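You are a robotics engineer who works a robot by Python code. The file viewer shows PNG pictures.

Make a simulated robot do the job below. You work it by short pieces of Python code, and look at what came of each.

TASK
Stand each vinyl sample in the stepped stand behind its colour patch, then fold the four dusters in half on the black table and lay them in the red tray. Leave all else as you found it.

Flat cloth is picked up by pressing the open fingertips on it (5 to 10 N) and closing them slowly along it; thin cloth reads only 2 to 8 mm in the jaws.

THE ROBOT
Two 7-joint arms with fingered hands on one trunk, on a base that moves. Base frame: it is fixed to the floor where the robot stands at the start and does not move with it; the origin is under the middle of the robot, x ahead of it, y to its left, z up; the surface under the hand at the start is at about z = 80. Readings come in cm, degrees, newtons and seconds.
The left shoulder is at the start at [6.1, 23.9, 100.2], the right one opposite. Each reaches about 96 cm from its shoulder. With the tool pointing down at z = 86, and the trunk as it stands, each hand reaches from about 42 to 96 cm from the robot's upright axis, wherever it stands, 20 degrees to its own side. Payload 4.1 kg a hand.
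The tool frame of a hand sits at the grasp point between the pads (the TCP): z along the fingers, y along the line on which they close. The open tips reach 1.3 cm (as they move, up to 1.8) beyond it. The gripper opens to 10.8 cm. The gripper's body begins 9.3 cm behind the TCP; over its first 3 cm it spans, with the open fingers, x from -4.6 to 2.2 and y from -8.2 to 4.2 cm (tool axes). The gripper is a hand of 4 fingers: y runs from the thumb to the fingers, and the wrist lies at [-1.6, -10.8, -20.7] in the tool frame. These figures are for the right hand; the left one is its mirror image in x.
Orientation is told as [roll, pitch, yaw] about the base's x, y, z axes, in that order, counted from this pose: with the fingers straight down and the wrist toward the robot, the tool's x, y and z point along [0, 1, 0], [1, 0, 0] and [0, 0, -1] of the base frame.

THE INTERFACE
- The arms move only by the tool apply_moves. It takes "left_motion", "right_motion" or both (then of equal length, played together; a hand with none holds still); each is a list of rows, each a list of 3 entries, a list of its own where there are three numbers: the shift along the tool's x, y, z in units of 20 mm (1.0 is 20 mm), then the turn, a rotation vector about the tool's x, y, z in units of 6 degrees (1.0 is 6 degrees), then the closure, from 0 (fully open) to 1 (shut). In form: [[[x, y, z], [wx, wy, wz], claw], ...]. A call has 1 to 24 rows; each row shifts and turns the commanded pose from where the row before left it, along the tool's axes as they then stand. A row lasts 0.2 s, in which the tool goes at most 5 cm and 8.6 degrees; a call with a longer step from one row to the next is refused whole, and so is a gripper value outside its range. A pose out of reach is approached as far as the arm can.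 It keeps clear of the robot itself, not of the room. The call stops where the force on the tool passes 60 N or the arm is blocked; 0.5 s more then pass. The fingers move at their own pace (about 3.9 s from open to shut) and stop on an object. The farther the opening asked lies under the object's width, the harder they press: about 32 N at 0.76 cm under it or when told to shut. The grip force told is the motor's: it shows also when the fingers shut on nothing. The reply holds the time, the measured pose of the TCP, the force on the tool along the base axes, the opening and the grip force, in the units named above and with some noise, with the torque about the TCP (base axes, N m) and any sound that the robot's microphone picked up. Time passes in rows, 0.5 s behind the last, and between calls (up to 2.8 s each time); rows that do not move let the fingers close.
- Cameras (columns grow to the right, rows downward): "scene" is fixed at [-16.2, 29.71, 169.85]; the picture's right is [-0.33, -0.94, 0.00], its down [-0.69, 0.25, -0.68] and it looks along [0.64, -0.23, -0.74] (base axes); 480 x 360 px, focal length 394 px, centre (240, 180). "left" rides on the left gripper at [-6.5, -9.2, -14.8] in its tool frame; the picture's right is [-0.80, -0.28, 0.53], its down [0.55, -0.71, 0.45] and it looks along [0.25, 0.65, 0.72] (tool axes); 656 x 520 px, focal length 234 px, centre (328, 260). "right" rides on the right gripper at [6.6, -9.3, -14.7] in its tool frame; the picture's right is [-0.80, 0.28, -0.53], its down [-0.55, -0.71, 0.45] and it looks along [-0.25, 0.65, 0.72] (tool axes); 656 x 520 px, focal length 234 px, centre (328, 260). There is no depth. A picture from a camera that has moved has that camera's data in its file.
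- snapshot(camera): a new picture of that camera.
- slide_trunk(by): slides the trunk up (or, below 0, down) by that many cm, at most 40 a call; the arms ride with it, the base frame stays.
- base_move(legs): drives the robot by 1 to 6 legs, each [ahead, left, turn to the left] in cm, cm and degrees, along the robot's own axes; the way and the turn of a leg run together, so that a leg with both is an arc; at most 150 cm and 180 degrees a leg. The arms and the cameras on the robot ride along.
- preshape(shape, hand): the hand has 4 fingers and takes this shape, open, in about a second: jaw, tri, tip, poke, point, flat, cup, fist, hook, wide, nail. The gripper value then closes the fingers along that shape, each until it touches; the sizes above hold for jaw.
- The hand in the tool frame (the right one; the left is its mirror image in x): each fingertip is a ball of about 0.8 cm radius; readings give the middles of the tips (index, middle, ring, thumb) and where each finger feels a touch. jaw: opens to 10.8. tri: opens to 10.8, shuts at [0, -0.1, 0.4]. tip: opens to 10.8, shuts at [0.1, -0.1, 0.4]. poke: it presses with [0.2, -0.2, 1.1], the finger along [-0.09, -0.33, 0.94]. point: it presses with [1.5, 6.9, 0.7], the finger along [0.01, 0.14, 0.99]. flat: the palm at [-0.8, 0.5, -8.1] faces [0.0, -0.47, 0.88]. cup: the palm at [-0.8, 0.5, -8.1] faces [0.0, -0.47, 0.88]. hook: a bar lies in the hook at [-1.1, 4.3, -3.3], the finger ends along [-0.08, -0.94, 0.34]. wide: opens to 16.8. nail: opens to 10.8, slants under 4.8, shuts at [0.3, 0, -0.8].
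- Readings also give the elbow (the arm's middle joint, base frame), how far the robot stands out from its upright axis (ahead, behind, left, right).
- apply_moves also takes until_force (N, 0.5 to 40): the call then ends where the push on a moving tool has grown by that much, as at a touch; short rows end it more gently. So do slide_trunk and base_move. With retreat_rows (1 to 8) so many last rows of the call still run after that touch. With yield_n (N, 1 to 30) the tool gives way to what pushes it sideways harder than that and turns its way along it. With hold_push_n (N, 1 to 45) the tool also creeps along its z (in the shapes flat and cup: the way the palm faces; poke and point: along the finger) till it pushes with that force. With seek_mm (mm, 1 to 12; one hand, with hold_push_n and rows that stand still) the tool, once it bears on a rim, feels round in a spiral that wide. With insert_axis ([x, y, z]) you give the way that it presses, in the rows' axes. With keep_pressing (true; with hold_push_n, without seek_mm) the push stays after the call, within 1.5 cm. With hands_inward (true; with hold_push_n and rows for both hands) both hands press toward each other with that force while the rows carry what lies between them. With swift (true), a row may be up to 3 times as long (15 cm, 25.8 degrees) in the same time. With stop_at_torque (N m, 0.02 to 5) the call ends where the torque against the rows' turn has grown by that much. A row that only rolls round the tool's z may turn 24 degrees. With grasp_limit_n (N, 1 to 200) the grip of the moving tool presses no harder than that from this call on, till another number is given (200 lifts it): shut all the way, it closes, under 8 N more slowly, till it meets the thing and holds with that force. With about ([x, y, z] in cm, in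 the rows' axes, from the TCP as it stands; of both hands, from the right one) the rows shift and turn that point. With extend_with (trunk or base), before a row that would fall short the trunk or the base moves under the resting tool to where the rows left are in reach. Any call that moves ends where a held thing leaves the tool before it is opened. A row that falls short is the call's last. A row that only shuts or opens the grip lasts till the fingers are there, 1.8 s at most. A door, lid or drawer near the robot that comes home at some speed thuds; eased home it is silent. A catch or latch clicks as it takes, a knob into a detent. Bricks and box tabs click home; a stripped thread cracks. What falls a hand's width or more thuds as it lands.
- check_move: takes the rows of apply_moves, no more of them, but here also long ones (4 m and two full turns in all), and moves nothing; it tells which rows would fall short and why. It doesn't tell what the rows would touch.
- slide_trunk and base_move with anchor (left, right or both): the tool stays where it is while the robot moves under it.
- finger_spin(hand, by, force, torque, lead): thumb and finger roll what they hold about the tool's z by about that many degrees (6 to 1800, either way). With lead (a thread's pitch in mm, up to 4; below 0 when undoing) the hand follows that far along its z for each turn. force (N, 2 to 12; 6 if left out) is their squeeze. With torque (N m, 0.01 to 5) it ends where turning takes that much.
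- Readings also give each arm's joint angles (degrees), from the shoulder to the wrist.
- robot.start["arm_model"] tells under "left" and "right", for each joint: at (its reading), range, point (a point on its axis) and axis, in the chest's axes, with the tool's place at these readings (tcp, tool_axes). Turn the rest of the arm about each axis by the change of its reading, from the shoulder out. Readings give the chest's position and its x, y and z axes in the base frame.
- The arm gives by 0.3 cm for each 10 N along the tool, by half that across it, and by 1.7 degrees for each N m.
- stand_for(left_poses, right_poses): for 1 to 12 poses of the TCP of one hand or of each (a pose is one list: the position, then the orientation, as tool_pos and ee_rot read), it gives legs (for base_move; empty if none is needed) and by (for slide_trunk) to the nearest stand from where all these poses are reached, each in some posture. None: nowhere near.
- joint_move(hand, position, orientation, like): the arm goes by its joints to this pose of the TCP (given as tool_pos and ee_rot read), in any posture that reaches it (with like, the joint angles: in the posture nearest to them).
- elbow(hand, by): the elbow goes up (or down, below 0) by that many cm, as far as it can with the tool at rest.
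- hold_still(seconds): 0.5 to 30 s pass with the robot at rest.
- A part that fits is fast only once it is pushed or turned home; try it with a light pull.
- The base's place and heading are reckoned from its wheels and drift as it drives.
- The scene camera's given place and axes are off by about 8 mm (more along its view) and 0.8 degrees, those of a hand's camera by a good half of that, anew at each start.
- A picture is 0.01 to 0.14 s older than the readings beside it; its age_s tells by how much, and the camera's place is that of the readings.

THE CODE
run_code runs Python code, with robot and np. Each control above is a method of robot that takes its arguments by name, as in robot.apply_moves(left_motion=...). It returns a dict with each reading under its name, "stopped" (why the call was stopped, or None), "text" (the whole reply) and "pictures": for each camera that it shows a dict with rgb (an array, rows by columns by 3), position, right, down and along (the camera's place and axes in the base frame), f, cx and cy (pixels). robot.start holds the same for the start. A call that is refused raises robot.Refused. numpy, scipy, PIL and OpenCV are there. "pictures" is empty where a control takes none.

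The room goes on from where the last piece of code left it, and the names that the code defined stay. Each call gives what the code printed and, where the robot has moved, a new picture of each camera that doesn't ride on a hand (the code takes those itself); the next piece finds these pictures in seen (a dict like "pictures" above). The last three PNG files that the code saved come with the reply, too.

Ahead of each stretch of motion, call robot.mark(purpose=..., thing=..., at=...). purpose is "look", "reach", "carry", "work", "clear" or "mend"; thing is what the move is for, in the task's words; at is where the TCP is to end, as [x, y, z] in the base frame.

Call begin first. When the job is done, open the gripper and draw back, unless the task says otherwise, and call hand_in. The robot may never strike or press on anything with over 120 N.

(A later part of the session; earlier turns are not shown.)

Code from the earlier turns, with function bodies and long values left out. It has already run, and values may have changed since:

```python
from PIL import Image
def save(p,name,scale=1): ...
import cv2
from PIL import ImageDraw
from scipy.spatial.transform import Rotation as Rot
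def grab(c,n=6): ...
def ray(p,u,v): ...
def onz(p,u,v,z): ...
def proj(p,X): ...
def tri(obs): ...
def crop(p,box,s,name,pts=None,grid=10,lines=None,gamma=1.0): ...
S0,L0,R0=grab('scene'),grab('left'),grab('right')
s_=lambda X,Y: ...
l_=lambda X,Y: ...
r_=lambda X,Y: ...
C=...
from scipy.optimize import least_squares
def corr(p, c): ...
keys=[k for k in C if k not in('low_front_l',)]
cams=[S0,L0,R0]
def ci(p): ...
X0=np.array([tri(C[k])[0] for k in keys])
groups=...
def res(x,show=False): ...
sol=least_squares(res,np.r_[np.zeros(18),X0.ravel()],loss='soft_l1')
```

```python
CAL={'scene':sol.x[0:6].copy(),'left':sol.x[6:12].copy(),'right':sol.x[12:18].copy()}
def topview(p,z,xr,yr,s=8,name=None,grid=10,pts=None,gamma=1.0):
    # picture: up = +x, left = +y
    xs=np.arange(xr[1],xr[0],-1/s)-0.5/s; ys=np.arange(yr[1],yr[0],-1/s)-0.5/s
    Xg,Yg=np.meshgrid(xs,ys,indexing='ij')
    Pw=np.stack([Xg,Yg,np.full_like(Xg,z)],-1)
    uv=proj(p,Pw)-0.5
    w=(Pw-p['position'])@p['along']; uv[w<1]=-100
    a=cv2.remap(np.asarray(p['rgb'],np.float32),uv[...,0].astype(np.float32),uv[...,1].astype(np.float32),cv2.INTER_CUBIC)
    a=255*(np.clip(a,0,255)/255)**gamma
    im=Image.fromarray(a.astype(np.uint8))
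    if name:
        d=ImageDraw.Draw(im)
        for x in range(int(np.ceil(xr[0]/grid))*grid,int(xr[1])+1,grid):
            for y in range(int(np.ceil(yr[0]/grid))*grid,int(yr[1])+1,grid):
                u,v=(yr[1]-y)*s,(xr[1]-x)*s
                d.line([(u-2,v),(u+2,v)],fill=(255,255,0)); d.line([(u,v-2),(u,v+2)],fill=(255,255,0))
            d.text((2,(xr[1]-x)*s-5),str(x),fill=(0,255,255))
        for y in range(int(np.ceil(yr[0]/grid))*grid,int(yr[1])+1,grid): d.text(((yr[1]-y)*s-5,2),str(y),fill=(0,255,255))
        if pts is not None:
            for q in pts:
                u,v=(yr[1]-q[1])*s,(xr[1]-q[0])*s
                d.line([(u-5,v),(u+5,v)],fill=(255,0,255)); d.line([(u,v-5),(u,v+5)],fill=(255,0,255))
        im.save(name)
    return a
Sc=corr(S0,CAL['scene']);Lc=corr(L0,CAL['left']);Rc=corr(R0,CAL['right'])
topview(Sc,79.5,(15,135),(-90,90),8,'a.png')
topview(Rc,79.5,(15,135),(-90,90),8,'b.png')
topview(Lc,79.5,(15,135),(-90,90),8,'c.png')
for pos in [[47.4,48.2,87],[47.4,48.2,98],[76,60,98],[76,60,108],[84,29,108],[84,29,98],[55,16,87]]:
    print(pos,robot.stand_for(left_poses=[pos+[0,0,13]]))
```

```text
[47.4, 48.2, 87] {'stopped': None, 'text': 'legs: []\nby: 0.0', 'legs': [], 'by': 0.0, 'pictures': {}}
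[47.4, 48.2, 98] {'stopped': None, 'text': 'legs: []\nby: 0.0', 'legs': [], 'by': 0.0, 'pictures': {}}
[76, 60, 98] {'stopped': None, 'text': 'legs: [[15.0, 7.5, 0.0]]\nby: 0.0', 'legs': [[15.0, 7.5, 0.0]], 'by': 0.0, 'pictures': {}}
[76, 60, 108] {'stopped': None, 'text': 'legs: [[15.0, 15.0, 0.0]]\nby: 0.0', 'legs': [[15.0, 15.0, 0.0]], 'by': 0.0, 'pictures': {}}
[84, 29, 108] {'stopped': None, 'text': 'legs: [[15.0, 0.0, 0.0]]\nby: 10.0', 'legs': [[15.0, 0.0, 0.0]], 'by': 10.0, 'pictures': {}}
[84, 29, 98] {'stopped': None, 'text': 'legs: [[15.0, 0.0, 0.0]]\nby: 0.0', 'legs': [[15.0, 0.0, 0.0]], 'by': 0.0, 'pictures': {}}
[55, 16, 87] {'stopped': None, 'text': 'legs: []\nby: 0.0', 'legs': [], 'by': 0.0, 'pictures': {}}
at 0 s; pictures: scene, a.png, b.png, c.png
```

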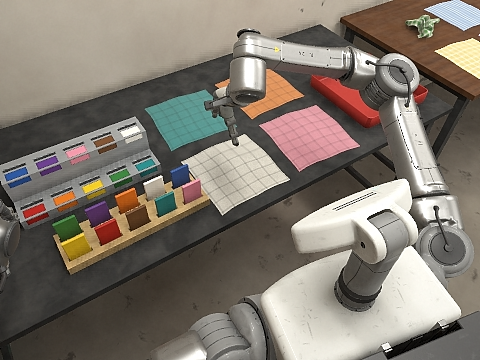

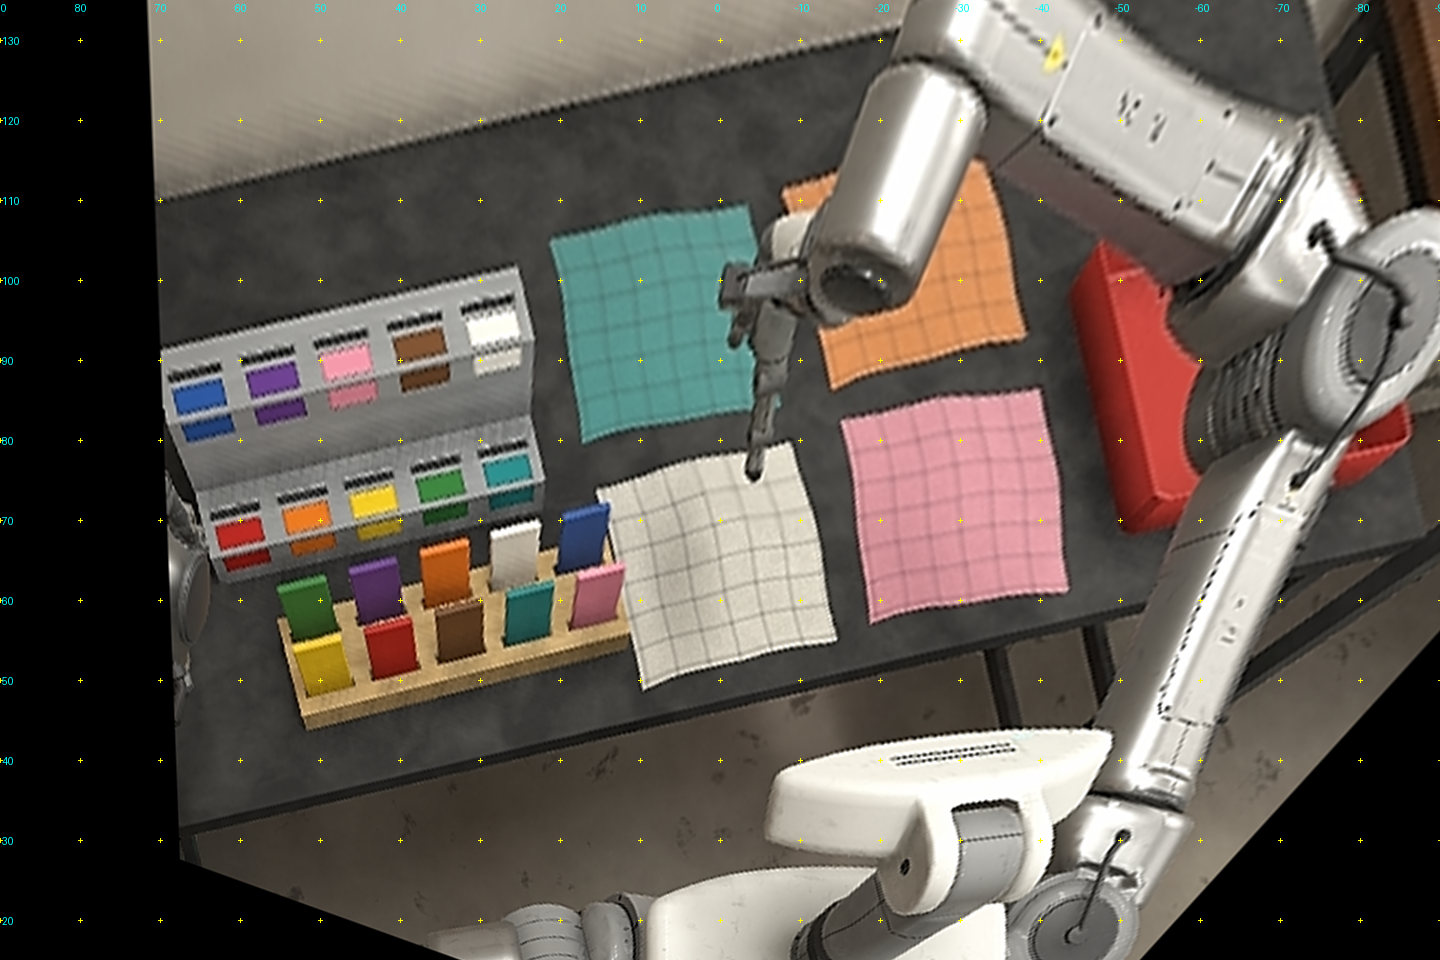

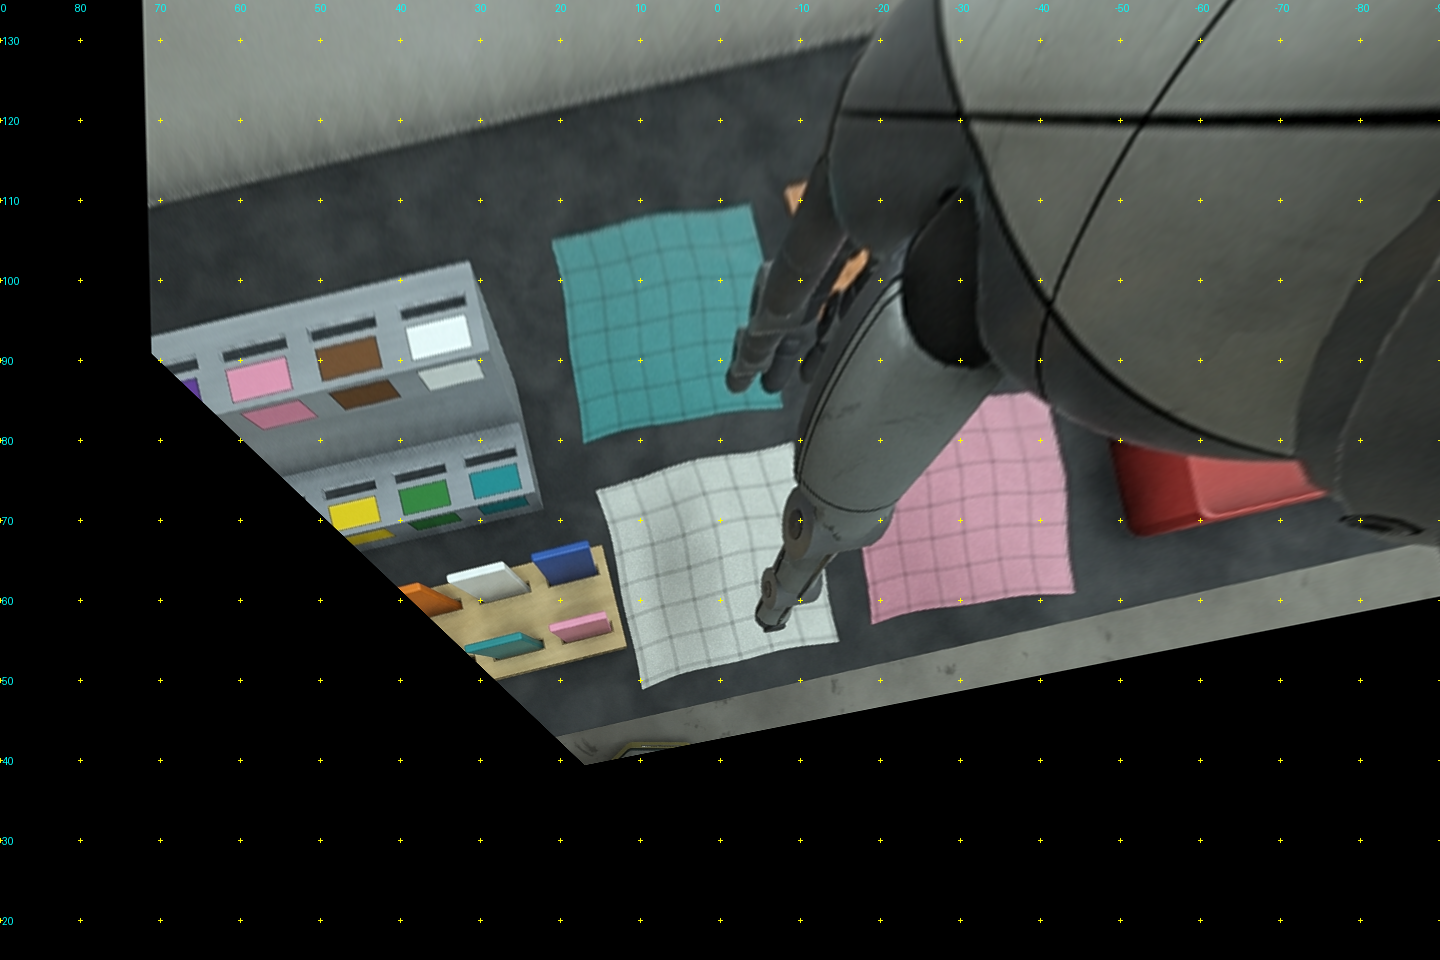

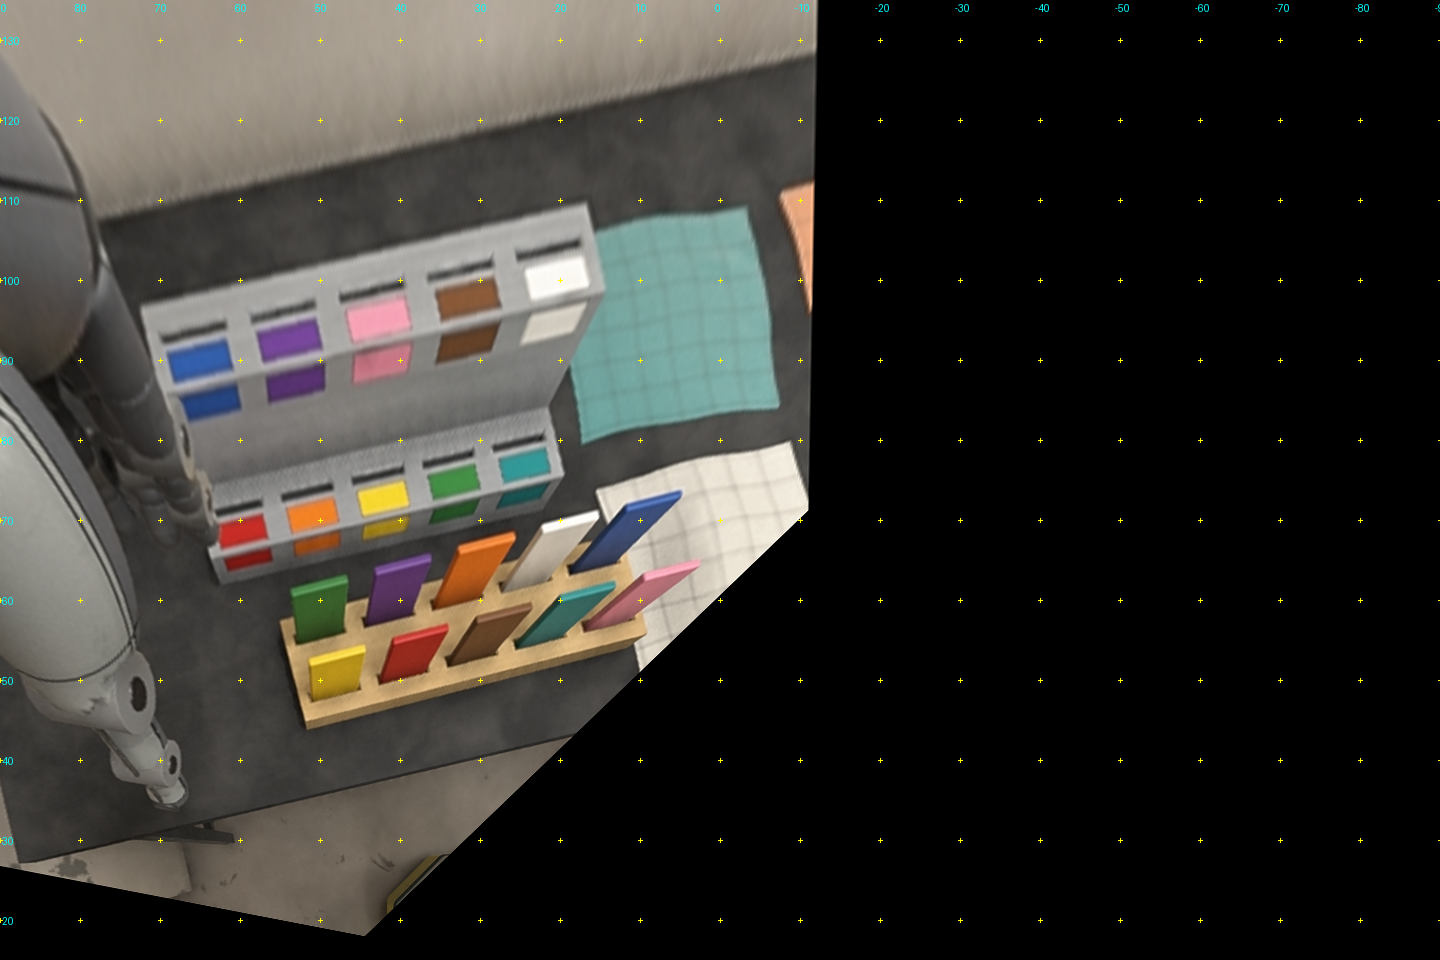

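```python
AM=robot.start['arm_model']
R00=np.array([[0,1,0],[1,0,0],[0,0,-1.]]).T
def rpy2R(r): return Rot.from_euler('xyz',r,degrees=True).as_matrix()@R00
def R2rpy(R): return Rot.from_matrix(R@R00.T).as_euler('xyz',degrees=True)
def fk(h,q,full=False):
    m=AM[h]; R=np.eye(3); t=np.zeros(3); pts=[]; axs=[]
    for i in range(7):
        a=np.array(m['axis'][i]); a=a/np.linalg.norm(a); p=np.array(m['point'][i])
        pts.append(R@p+t); axs.append(R@a)
        Ri=Rot.from_rotvec(a*np.radians(q[i]-m['at'][i])).as_matrix()
        t=R@(p-Ri@p)+t; R=R@Ri
    P=R@np.array(m['tcp'])+t; Rt=R@np.array(m['tool_axes']).T
    return (P,Rt,np.array(pts),np.array(axs)) if full else (P,Rt)
def ik(h,P,R,q0,w=0.3):
    rg=np.array(AM[h]['range']); mid=rg.mean(1); hw=(rg[:,1]-rg[:,0])/2
    def f(q):
        p,r=fk(h,q)
        return np.r_[(p-P)*3,Rot.from_matrix(r@R.T).as_rotvec()*150,w*((q-mid)/hw)**3]
    s=least_squares(f,np.clip(q0,rg[:,0]+.5,rg[:,1]-.5),bounds=(rg[:,0],rg[:,1]))
    e=np.linalg.norm(s.fun[:6])/3
    return s.x,e,np.min(np.minimum(s.x-rg[:,0],rg[:,1]-s.x))
TH=13.3
def Rz(a): return Rot.from_euler('z',a,degrees=True).as_matrix()
def T2B(p): return Rz(TH)@np.array(p,float)
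def B2T(p): return Rz(-TH)@np.array(p,float)
for bu,bv,tz in [(8,0,100),(10,0,110),(12,-5,110),(12,-10,110),(10,5,110)]:
    print('base',bu,bv,tz)
    q=np.array(AM['left']['at'])
    for t in [(57.3,36,87.5),(57.3,36,100),(57.3,3,87.5),(57.3,3,100),(79.3,9,88),(79.3,42,88),(87.5,42,101),(87.5,9,101)]:
        q,e,mg=ik('left',np.array(t)-[bu,bv,tz],R00,q)
        print(t,np.round(q),round(e,2),round(mg),np.round(fk('left',q,True)[2][3]+[bu,bv,tz]))
# base bumper
for z in (10,20,30):
    print(z,onz(Lc,630,365,z),onz(Lc,631,440,z),onz(Rc,103,495,z),onz(Rc,170,514,z))
```

```text
base 8 0 100
(57.3, 36, 87.5) [-25. 119.  20. 140.  64. -47.  74.] 0.0 4 [ 20.  57. 118.]
(57.3, 36, 100) [-13. 116.  35. 133.  92. -63.  58.] 0.0 11 [ 18.  57. 118.]
(57.3, 3, 87.5) [-66. 147.  80. 144.  65. -68. 108.] 9.1 0 [ 37.  46. 120.]
(57.3, 3, 100) [-55. 147.  89. 136.  87. -73.  98.] 7.04 0 [ 35.  45. 124.]
(79.3, 9, 88) [-66. 147.  70. 118.  68. -50.  85.] 13.3 0 [ 38.  47. 119.]
(79.3, 42, 88) [-61. 146.  46.  91.  99. -30.  41.] 0.0 1 [ 36.  48. 120.]
(87.5, 42, 101) [-66. 147.  70.  72. 106. -51.  26.] 4.55 0 [ 38.  47. 119.]
(87.5, 9, 101) [-66. 147.  82. 106.  80. -56.  69.] 17.25 0 [ 37.  46. 120.]
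base 10 0 110
(57.3, 36, 87.5) [-40. 128.   7. 139.  24. -34. 106.] 0.0 5 [ 26.  55. 129.]
(57.3, 36, 100) [-20. 111.  25. 143.  71. -57.  68.] 0.0 1 [ 20.  59. 124.]
(57.3, 3, 87.5) [-66. 147.  63. 144.  49. -58. 113.] 12.68 0 [ 40.  47. 129.]
(57.3, 3, 100) [-66. 147.  85. 144.  70. -71. 106.] 8.18 0 [ 39.  46. 130.]
(79.3, 9, 88) [-66. 147.  58. 123.  54. -43.  98.] 15.39 0 [ 40.  47. 129.]
(79.3, 42, 88) [-66. 147.  34.  97.  70. -16.  70.] 0.6 0 [ 39.  48. 128.]
(87.5, 42, 101) [-66. 147.  56.  81. 103. -37.  33.] 3.25 0 [ 40.  47. 128.]
(87.5, 9, 101) [-66. 147.  72. 112.  72. -49.  78.] 16.66 0 [ 40.  47. 129.]
base 12 -5 110
(57.3, 36, 87.5) [-26. 104.   3. 142.  43. -47.  72.] 0.0 2 [ 20.  56. 118.]
(57.3, 36, 100) [-22.  97.  33. 142.  75. -68.  54.] 0.0 2 [ 18.  57. 116.]
(57.3, 3, 87.5) [-66. 147.  58. 144.  46. -57. 114.] 9.0 0 [ 42.  42. 129.]
(57.3, 3, 100) [-66. 147.  85. 144.  71. -72. 105.] 4.03 0 [ 41.  41. 130.]
(79.3, 9, 88) [-66. 147.  55. 122.  52. -42.  98.] 11.02 0 [ 42.  42. 128.]
(79.3, 42, 88) [-65. 144.  31.  96.  78. -12.  60.] 0.0 1 [ 40.  44. 128.]
(87.5, 42, 101) [-66. 147.  53.  75. 114. -37.  21.] 1.3 0 [ 42.  42. 128.]
(87.5, 9, 101) [-66. 147.  71. 110.  74. -49.  76.] 12.18 0 [ 42.  42. 129.]
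base 12 -10 110
(57.3, 36, 87.5) [-25.  87.  14. 138.  55. -57.  49.] 0.0 6 [ 15.  52. 109.]
(57.3, 36, 100) [-22.  90.  37. 137.  77. -72.  43.] 0.0 7 [ 17.  52. 112.]
(57.3, 3, 87.5) [-66. 147.  53. 144.  40. -57. 117.] 5.32 0 [ 42.  37. 128.]
(57.3, 3, 100) [-66. 147.  82. 144.  69. -73. 105.] 2.01 0 [ 41.  37. 130.]
(79.3, 9, 88) [-66. 147.  52. 119.  52. -39.  96.] 7.95 0 [ 42.  37. 128.]
(79.3, 42, 88) [-66. 144.  31.  90. 105. -12.  31.] 0.0 0 [ 40.  39. 127.]
(87.5, 42, 101) [-66. 147.  49.  68. 125. -37.   9.] 1.84 0 [ 42.  37. 128.]
(87.5, 9, 101) [-66. 147.  68. 106.  76. -47.  71.] 9.29 0 [ 42.  37. 129.]
base 10 5 110
(57.3, 36, 87.5) [-47. 134.  17. 142.  23. -39. 114.] 0.0 2 [ 30.  58. 130.]
(57.3, 36, 100) [-66. 117.  71. 144.  67. -61.  77.] 0.1 0 [ 24.  63. 125.]
(57.3, 3, 87.5) [-66. 147.  66. 144.  52. -58. 112.] 16.8 0 [ 40.  52. 129.]
(57.3, 3, 100) [-65. 147.  86. 144.  72. -69. 106.] 12.6 0 [ 39.  51. 130.]
(79.3, 9, 88) [-66. 147.  61. 125.  54. -45.  99.] 18.83 0 [ 40.  52. 129.]
(79.3, 42, 88) [-66. 147.  38. 102.  62. -21.  80.] 1.54 0 [ 39.  53. 128.]
(87.5, 42, 101) [-66. 147.  59.  87.  95. -39.  44.] 3.96 0 [ 40.  52. 129.]
(87.5, 9, 101) [-66. 147.  74. 115.  71. -50.  82.] 19.95 0 [ 40.  52. 129.]
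10 [26.51878077 13.61562888 10.        ] [12.53494621 27.40825564 10.        ] [28.70958002  9.72519062 10.        ] [28.88327347 -9.24644296 10.        ]
20 [26.72733023 16.89538088 20.        ] [14.02097306 29.42799782 20.        ] [30.65133987  9.92015594 20.        ] [30.80894122 -7.29382097 20.        ]
30 [26.93587969 20.17513287 30.        ] [15.50699991 31.44774    30.        ] [32.59309972 10.11512126 30.        ] [32.73460896 -5.34119899 30.        ]
at 0 s; pictures: none, as the robot has not moved
```

```python
rng=np.random.default_rng(0)
def ikall(h,P,R,n=12):
    rg=np.array(AM[h]['range']); out=[]
    for i in range(n):
        q,e,mg=ik(h,P,R,rng.uniform(rg[:,0],rg[:,1]))
        if e<0.1 and not any(np.abs(q-o[0]).max()<8 for o in out): out.append((q,mg))
    return sorted(out,key=lambda o:-o[1])
for bu,bv,tz in [(8,-3,100)]:
    print('base',bu,bv,tz)
    for t in [(57.3,36,87.5),(57.3,36,100),(57.3,3,87.5),(57.3,3,100),(79.3,9,88),(79.3,42,88),(87.5,42,101),(87.5,9,101)]:
        for q,mg in ikall('left',np.array(t)-[bu,bv,tz],R00)[:3]:
            print(t,np.round(q),round(mg),np.round(fk('left',q,True)[2][3]+[bu,bv,tz]))
```

```text
base 8 -3 100
(57.3, 36, 87.5) [  34.  105.  -28.  119.  -95.   57. -142.] 25 [ 20.  57. 111.]
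(57.3, 36, 87.5) [121.   0. 119. 121. -72. -81. -98.] 23 [ 49.   6. 118.]
(57.3, 36, 87.5) [ 10. 102.  -7. 140.  68. -62.  61.] 4 [ 19.  58. 108.]
(57.3, 36, 100) [131.   0. 111. 113. -86. -85. -86.] 23 [ 45.   5. 124.]
(57.3, 36, 100) [  -8.  116.   25.  108.  -77.   63. -152.] 20 [ 18.  55. 118.]
(57.3, 36, 100) [ -8. 112.  30. 131.  92. -66.  52.] 13 [ 18.  56. 115.]
(57.3, 3, 87.5) [  76.   46.  -60.  144.   58. -110.  104.] 0 [ 51.  38. 100.]
(57.3, 3, 100) [122.  59. -87. 116. -90.  78. -96.] 28 [ 42.  37. 126.]
(57.3, 3, 100) [120.  61. -86. 139.  84. -80. 105.] 5 [ 42.  38. 125.]
(79.3, 9, 88) [ 101.   53.  -90.   84. -102.   62. -121.] 51 [ 49.  37. 114.]
(79.3, 9, 88) [ 92.  54. -83. 107.  63. -71.  80.] 37 [ 49.  39. 110.]
(79.3, 9, 88) [133. -23. 147. 107. 111.  51. 114.] 0 [ 40.  -8. 115.]
(79.3, 42, 88) [ 70.  81. -64.  97.  75. -59.  38.] 47 [ 36.  53. 106.]
(79.3, 42, 88) [100.   5. 102.  75. -62. -80. -61.] 28 [ 54.  14. 107.]
(79.3, 42, 88) [104.   5. 117.  96. 118.  77.  94.] 28 [ 54.  12. 109.]
(87.5, 42, 101) [108.  17. 110.  66. 106.  78. 117.] 37 [ 54.  19. 114.]
(87.5, 42, 101) [103.  18.  88.  41. -61. -82. -37.] 33 [ 54.  21. 112.]
(87.5, 42, 101) [ 105.   65. -108.   42.  -56.   58.  172.] 0 [ 44.  43. 117.]
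(87.5, 9, 101) [103.  46. -81.  79.  78. -72.  59.] 43 [ 51.  32. 116.]
(87.5, 9, 101) [ 107.   44.  -85.   54.  -90.   69. -146.] 26 [ 51.  31. 117.]
(87.5, 9, 101) [122. -15. 118.  79.  99.  69. 138.] 8 [ 46.  -3. 114.]
at 0 s; pictures: none, as the robot has not moved
```

```python
from scipy.spatial.transform import Slerp
ST={'last':robot.start}
def pose(h,r=None):
    r=r or ST['last']; return np.array(r[h+'_tool_pos'],float),rpy2R(r[h+'_ee_rot'])
def torows(P,R,seq):
    rows=[]
    for p,r,c in seq:
        rows.append([list(map(float,R.T@(p-P)/2)),list(map(float,np.degrees(Rot.from_matrix(R.T@r).as_rotvec())/6)),float(c)])
        P,R=p,r
    return rows
P,R=pose('left')
for bu,bv in [(2,0),(4,-3),(5,0),(6,-4),(8,-4)]:
    tour=[(57.3,36,100),(57.3,36,87.5),(57.3,36,100),(79.3,42,100),(79.3,42,88),(79.3,42,100),(57.3,3,100),(57.3,3,87.5),(57.3,3,100),(87.5,42,101),(87.5,42,96),(64,12,100),(87.5,9,101),(79.3,9,88),(57.3,20,96),(57.3,20,87.5)]
    seq=[(np.array(t)-[bu,bv,0],R00,0) for t in tour]
    r=robot.check_move(left_motion=torows(P,R,seq))
    print(bu,bv,r['text'])
```

```text
2 0 left hand would fall short: row 4, 5, 6, 7, 8, 9, 10, 11, 12, 13, 14, 15 (row 4: joint 1, 2 at its end (1 is at the shoulder); short by 2.4 cm and 0.0 degrees; another posture of the arm reaches the last pose; with extend_with the robot looks for a place from which the rows are in reach)
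left fingertips at the last pose, as now bent (base frame): [[61.3, 19.0, 87.2], [61.4, 20.9, 87.2], [61.4, 22.7, 87.6], [49.1, 20.6, 87.4]]
4 -3 left hand would fall short: row 5, 6, 7, 8, 9, 10, 11, 12, 13, 14, 15 (row 5: joint 1, 2 at its end (1 is at the shoulder); short by 6.0 cm and 0.0 degrees; another posture of the arm reaches the last pose; with extend_with the robot looks for a place from which the rows are in reach)
left fingertips at the last pose, as now bent (base frame): [[59.3, 22.0, 87.2], [59.4, 23.9, 87.2], [59.4, 25.7, 87.6], [47.1, 23.6, 87.4]]
5 0 left hand would fall short: row 5, 7, 8, 9, 10, 11, 12, 13, 14, 15 (row 5: joint 1, 2 at its end (1 is at the shoulder); short by 1.1 cm and 0.0 degrees; another posture of the arm reaches the last pose; with extend_with the robot looks for a place from which the rows are in reach)
left fingertips at the last pose, as now bent (base frame): [[58.3, 19.0, 87.2], [58.4, 20.9, 87.2], [58.4, 22.7, 87.6], [46.1, 20.6, 87.4]]
6 -4 left hand would fall short: row 7, 8, 9, 10, 11, 12, 13, 14, 15 (row 7: the arm would meet the other arm; short by 9.4 cm and 0.0 degrees; another posture of the arm reaches the last pose; with extend_with the robot looks for a place from which the rows are in reach)
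left fingertips at the last pose, as now bent (base frame): [[57.3, 23.0, 87.2], [57.4, 24.9, 87.2], [57.4, 26.7, 87.6], [45.1, 24.6, 87.4]]
8 -4 left hand would fall short: row 7, 8, 9, 10, 11, 12, 13, 14, 15 (row 7: joint 2 at its end (1 is at the shoulder); short by 6.6 cm and 0.0 degrees; another posture of the arm reaches the last pose; with extend_with the robot looks for a place from which the rows are in reach)
left fingertips at the last pose, as now bent (base frame): [[55.3, 23.0, 87.2], [55.4, 24.9, 87.2], [55.4, 26.7, 87.6], [43.1, 24.6, 87.4]]
at 0 s; pictures: scene
```

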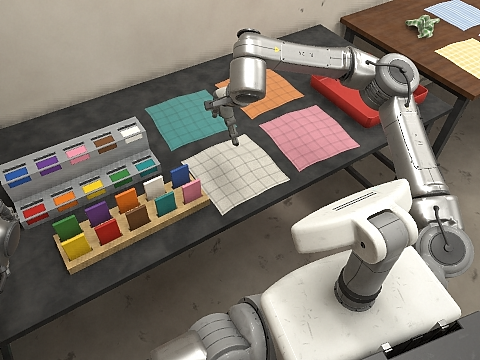

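```python
import time
def rodr(a,t):
    K=np.array([[0,-a[2],a[1]],[a[2],0,-a[0]],[-a[1],a[0],0]]); return np.eye(3)+np.sin(t)*K+(1-np.cos(t))*K@K
MM={h:dict(ax=np.array(AM[h]['axis'])/np.linalg.norm(AM[h]['axis'],axis=1)[:,None],pt=np.array(AM[h]['point']),at=np.array(AM[h]['at']),tcp=np.array(AM[h]['tcp']),ta=np.array(AM[h]['tool_axes']).T,rg=np.array(AM[h]['range'])) for h in AM}
def fk(h,q,full=False):
    m=MM[h]; R=np.eye(3); t=np.zeros(3); pts=[]; axs=[]
    for i in range(7):
        a=m['ax'][i]; p=m['pt'][i]
        pts.append(R@p+t); axs.append(R@a)
        Ri=rodr(a,np.radians(q[i]-m['at'][i])); t=R@(p-Ri@p)+t; R=R@Ri
    P=R@m['tcp']+t; Rt=R@m['ta']
    return (P,Rt,np.array(pts),np.array(axs)) if full else (P,Rt)
def ik2(h,P,R,q0,it=60):
    rg=MM[h]['rg']; q=np.array(q0,float)
    for k in range(it):
        p,r,pts,axs=fk(h,q,True)
        E=R@r.T; w=0.5*np.array([E[2,1]-E[1,2],E[0,2]-E[2,0],E[1,0]-E[0,1]])
        e=np.r_[P-p,30*w]; J=np.r_[np.cross(axs,p-pts).T,30*axs.T]
        Jp=J.T@np.linalg.inv(J@J.T+0.5*np.eye(6))
        g=np.exp(-(q-rg[:,0])/15)-np.exp(-(rg[:,1]-q)/15)
        n=np.linalg.svd(J)[2][-1]
        dq=np.degrees(Jp@e)+(np.clip(40*(n@g),-3,3)*n if k<it-8 else 0)
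        dq*=min(1,12/max(np.abs(dq).max(),1e-9)); q=np.clip(q+dq,rg[:,0],rg[:,1])
    return q,np.linalg.norm(e),np.min(np.minimum(q-rg[:,0],rg[:,1]-q))
TG=[(57.3,36,87.5),(57.3,36,100),(57.3,3,87.5),(57.3,3,100),(79.3,9,88),(79.3,42,88),(87.5,42,101),(87.5,9,101)]
seeds={'A':[85,60,-70,107,70,-70,70],'B':[95,55,-80,84,-100,62,-125]}
t0=time.time();out=[]
for fam in 'AB':
  for bu in (0,4,8,12,15):
    for bv in (-10,-3,4,11):
      for tz in (88,100,112):
        ms=[]
        for t in TG:
            q,e,mg=ik2('left',np.array(t)-[bu,bv,tz],R00,seeds[fam],35); ms.append(round(mg) if e<0.2 else -round(e)-1)
        out.append((min(ms),fam,bu,bv,tz,ms))
for o in sorted(out,reverse=True)[:25]: print(o)
print(time.time()-t0)
```

```text
(13, 'A', 0, -3, 112, [16, 14, 15, 13, 53, 68, 34, 52])
(12, 'B', 8, 11, 112, [12, 14, 36, 37, 53, 36, 15, 41])
(10, 'B', 15, 11, 88, [12, 24, 34, 29, 42, 28, 10, 33])
(10, 'A', 0, 4, 112, [12, 10, 20, 18, 51, 61, 50, 48])
(10, 'A', 0, 4, 100, [10, 16, 18, 24, 48, 56, 31, 32])
(9, 'A', 4, 4, 88, [9, 22, 17, 30, 43, 47, 19, 23])
(8, 'B', 12, 4, 112, [8, 11, 21, 22, 48, 29, 10, 47])
(8, 'B', 8, 11, 100, [14, 23, 36, 38, 50, 28, 8, 31])
(8, 'A', 0, 11, 112, [10, 8, 28, 26, 49, 57, 55, 35])
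(7, 'B', 12, 11, 100, [7, 17, 31, 37, 48, 33, 14, 40])
(7, 'B', 4, 11, 112, [19, 21, 42, 42, 51, 29, 7, 30])
(6, 'B', 15, 4, 100, [6, 16, 18, 25, 48, 24, 9, 43])
(6, 'A', 4, -3, 112, [10, 8, 8, 6, 48, 57, 57, 50])
(6, 'A', 4, -3, 100, [8, 14, 6, 11, 46, 56, 46, 45])
(5, 'B', 12, 11, 112, [5, 8, 31, 31, 50, 42, 21, 50])
(5, 'B', 12, 11, 88, [16, 26, 37, 30, 43, 25, 5, 26])
(5, 'B', 12, 4, 100, [11, 20, 22, 29, 49, 21, 5, 38])
(5, 'A', 8, -3, 88, [8, 21, 5, 18, 42, 47, 37, 38])
(4, 'B', 8, 4, 112, [15, 18, 27, 28, 51, 23, 4, 39])
(3, 'B', 15, 4, 112, [3, 6, 17, 18, 47, 33, 14, 51])
(3, 'A', 8, 4, 88, [3, 16, 11, 24, 42, 46, 38, 37])
(3, 'A', 4, 4, 112, [5, 3, 14, 12, 48, 51, 56, 49])
(3, 'A', 4, 4, 100, [3, 9, 12, 17, 46, 50, 47, 44])
(2, 'B', 15, 11, 100, [2, 12, 27, 34, 47, 36, 18, 43])
(2, 'B', 15, -3, 112, [10, 13, 8, 10, 43, 16, 2, 48])
6.809693813323975
at 0 s; pictures: none, as the robot has not moved
```

```python
RT=Rz(TH)@R00
for fam in 'AB':
  for tz in (94,100,106,112):
    ms=[]
    for t in TG:
        q,e,mg=ik2('left',T2B(t)-[0.3,0.2,tz],RT,seeds[fam],50); ms.append(round(mg) if e<0.2 else -round(e)-1)
        if fam=='A' and tz in(100,112): print(t,np.round(q),round(e,2))
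    print(fam,tz,ms)
for t in TG:
    print(t,np.round(T2B(t),1),robot.stand_for(left_poses=[list(T2B(t))+[0,0,TH]])['text'].replace('\n',' '))
print(robot.stand_for(left_poses=[list(T2B(t))+[0,0,TH] for t in TG])['text'])
P,R=pose('left')
print(robot.check_move(left_motion=torows(P,R,[(T2B((87.5,42,101)),RT,0)]))['text'])
print(robot.check_move(left_motion=torows(P,R,[(T2B((87.5,15,101)),RT,0)]))['text'])
```

```text
A 94 [7, 18, 6, 15, 44, 54, 41, 41]
(57.3, 36, 87.5) [ 53. 119. -64. 139.  65. -47.  68.] 0.0
(57.3, 36, 100) [ 71. 119. -55. 132.  90. -66.  54.] 0.0
(57.3, 3, 87.5) [104.  67. -98. 140.  62. -80. 113.] 0.0
(57.3, 3, 100) [120.  71. -93. 134.  82. -81. 102.] 0.0
(79.3, 9, 88) [ 89.  64. -84. 101.  64. -69.  77.] 0.0
(79.3, 42, 88) [ 67.  90. -67.  92.  79. -55.  38.] 0.0
(87.5, 42, 101) [ 90.  74. -73.  57.  88. -69.  17.] 0.0
(87.5, 9, 101) [101.  54. -85.  71.  80. -71.  54.] 0.0
A 100 [5, 12, 4, 10, 43, 52, 46, 44]
A 106 [6, 7, 4, 6, 43, 51, 52, 47]
(57.3, 36, 87.5) [ 34. 111. -67. 136.  34. -40.  88.] 0.0
(57.3, 36, 100) [ 54. 120. -64. 139.  66. -48.  67.] 0.0
(57.3, 3, 87.5) [ 85.  61. -99. 138.  41. -82. 118.] 0.0
(57.3, 3, 100) [105.  67. -98. 140.  63. -79. 113.] 0.0
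(79.3, 9, 88) [ 74.  60. -82.  99.  50. -65.  81.] 0.0
(79.3, 42, 88) [ 55.  86. -69.  92.  68. -43.  45.] 0.0
(87.5, 42, 101) [ 75.  76. -69.  67.  83. -58.  24.] 0.0
(87.5, 9, 101) [ 89.  55. -82.  78.  68. -66.  63.] 0.0
A 112 [8, 5, 6, 4, 45, 52, 57, 49]
B 94 [27, 20, 28, 32, 42, 0, -17, 15]
B 100 [27, 23, 25, 33, 46, 2, -11, 21]
B 106 [25, 26, 24, 28, 51, 3, -9, 26]
B 112 [25, 27, 24, 25, 53, 4, -7, 30]
(57.3, 36, 87.5) [47.5 48.2 87.5] legs: [] by: 0.0
(57.3, 36, 100) [ 47.5  48.2 100. ] legs: [] by: 0.0
(57.3, 3, 87.5) [55.1 16.1 87.5] legs: [] by: 0.0
(57.3, 3, 100) [ 55.1  16.1 100. ] legs: [] by: 10.0
(79.3, 9, 88) [75.1 27.  88. ] legs: [] by: 0.0
(79.3, 42, 88) [67.5 59.1 88. ] legs: [[7.5, 0.0, 0.0]] by: 0.0
(87.5, 42, 101) [ 75.5  61.  101. ] legs: [[15.0, 7.5, 0.0]] by: 0.0
(87.5, 9, 101) [ 83.1  28.9 101. ] legs: [[15.0, 0.0, 0.0]] by: 0.0
legs: [[15.0, 7.5, 0.0]]
by: 0.0
left hand would fall short: row 1 (row 1: joint 1, 2 at its end (1 is at the shoulder); short by 2.8 cm and 1.0 degrees; another posture of the arm reaches the last pose; with extend_with the robot looks for a place from which the rows are in reach)
left fingertips at the last pose, as now bent (base frame): [[81.5, 61.4, 100.7], [81.2, 63.3, 100.7], [80.8, 65.1, 101.1], [69.3, 60.2, 100.9]]
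left hand would fall short: row 1 (row 1: joint 1, 2 at its end (1 is at the shoulder); short by 8.7 cm and 2.0 degrees; another posture of the arm reaches the last pose; with extend_with the robot looks for a place from which the rows are in reach)
left fingertips at the last pose, as now bent (base frame): [[87.7, 35.2, 100.7], [87.4, 37.0, 100.7], [87.0, 38.8, 101.1], [75.5, 33.9, 100.9]]
at 0 s; pictures: scene
```

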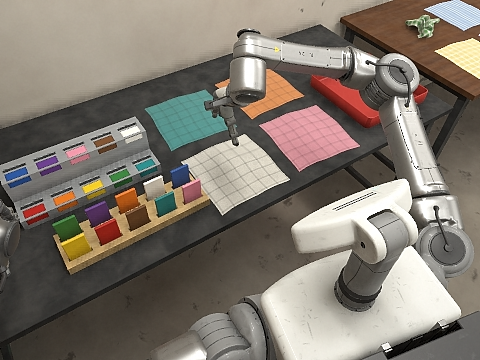

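```python
def planeview(p,O,A,B,ar,br,s=30,name=None,grid=1,lines=None,gamma=1.0,lab=1):
    # up = +a, left = +b
    O,A,B=map(lambda v:np.array(v,float),(O,A,B))
    xs=np.arange(ar[1],ar[0],-1/s)-0.5/s; ys=np.arange(br[1],br[0],-1/s)-0.5/s
    Xg,Yg=np.meshgrid(xs,ys,indexing='ij')
    Pw=O+Xg[...,None]*A+Yg[...,None]*B
    uv=proj(p,Pw)-0.5; uv[((Pw-p['position'])@p['along'])<1]=-100
    a=cv2.remap(np.asarray(p['rgb'],np.float32),uv[...,0].astype(np.float32),uv[...,1].astype(np.float32),cv2.INTER_CUBIC)
    a=255*(np.clip(a,0,255)/255)**gamma
    im=Image.fromarray(a.astype(np.uint8)); d=ImageDraw.Draw(im)
    if grid:
        for x in np.arange(np.ceil(ar[0]/grid)*grid,ar[1]+1e-6,grid):
            for y in np.arange(np.ceil(br[0]/grid)*grid,br[1]+1e-6,grid):
                u,v=(br[1]-y)*s,(ar[1]-x)*s; d.rectangle([u-1,v-1,u,v],fill=(255,255,0))
            d.text((2,(ar[1]-x)*s-5),'%g'%x,fill=(0,255,255))
        for y in np.arange(np.ceil(br[0]/grid)*grid,br[1]+1e-6,grid): d.text(((br[1]-y)*s-5,2),'%g'%y,fill=(0,255,255))
    if lines is not None:
        for L in lines: d.line([((br[1]-b)*s,(ar[1]-a_)*s) for a_,b in L],fill=(255,0,255))
    if name: im.save(name)
    return im
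def vstack(ims,name):
    W=max(i.width for i in ims); o=Image.new('RGB',(W,sum(i.height for i in ims))); y=0
    for i in ims: o.paste(i,(0,y)); y+=i.height
    o.save(name)
def hstack(ims,name):
    H=max(i.height for i in ims); o=Image.new('RGB',(sum(i.width for i in ims),H)); x=0
    for i in ims: o.paste(i,(x,0)); x+=i.width
    o.save(name)
U,V=T2B((1,0,0)),T2B((0,1,0))
vstack([planeview(p,(0,0,83),U,V,(73,84),(3,49),32) for p in (Rc,Lc,Sc)],'a.png')
vstack([planeview(p,(0,0,90.55),U,V,(81,92),(3,49),32) for p in (Rc,Lc,Sc)],'b.png')
vstack([planeview(p,(0,0,88.98),U,V,(55,67),(-2,44),32) for p in (Rc,Lc,Sc)],'c.png')
```

```text
at 0 s; pictures: a.png, b.png, c.png
```

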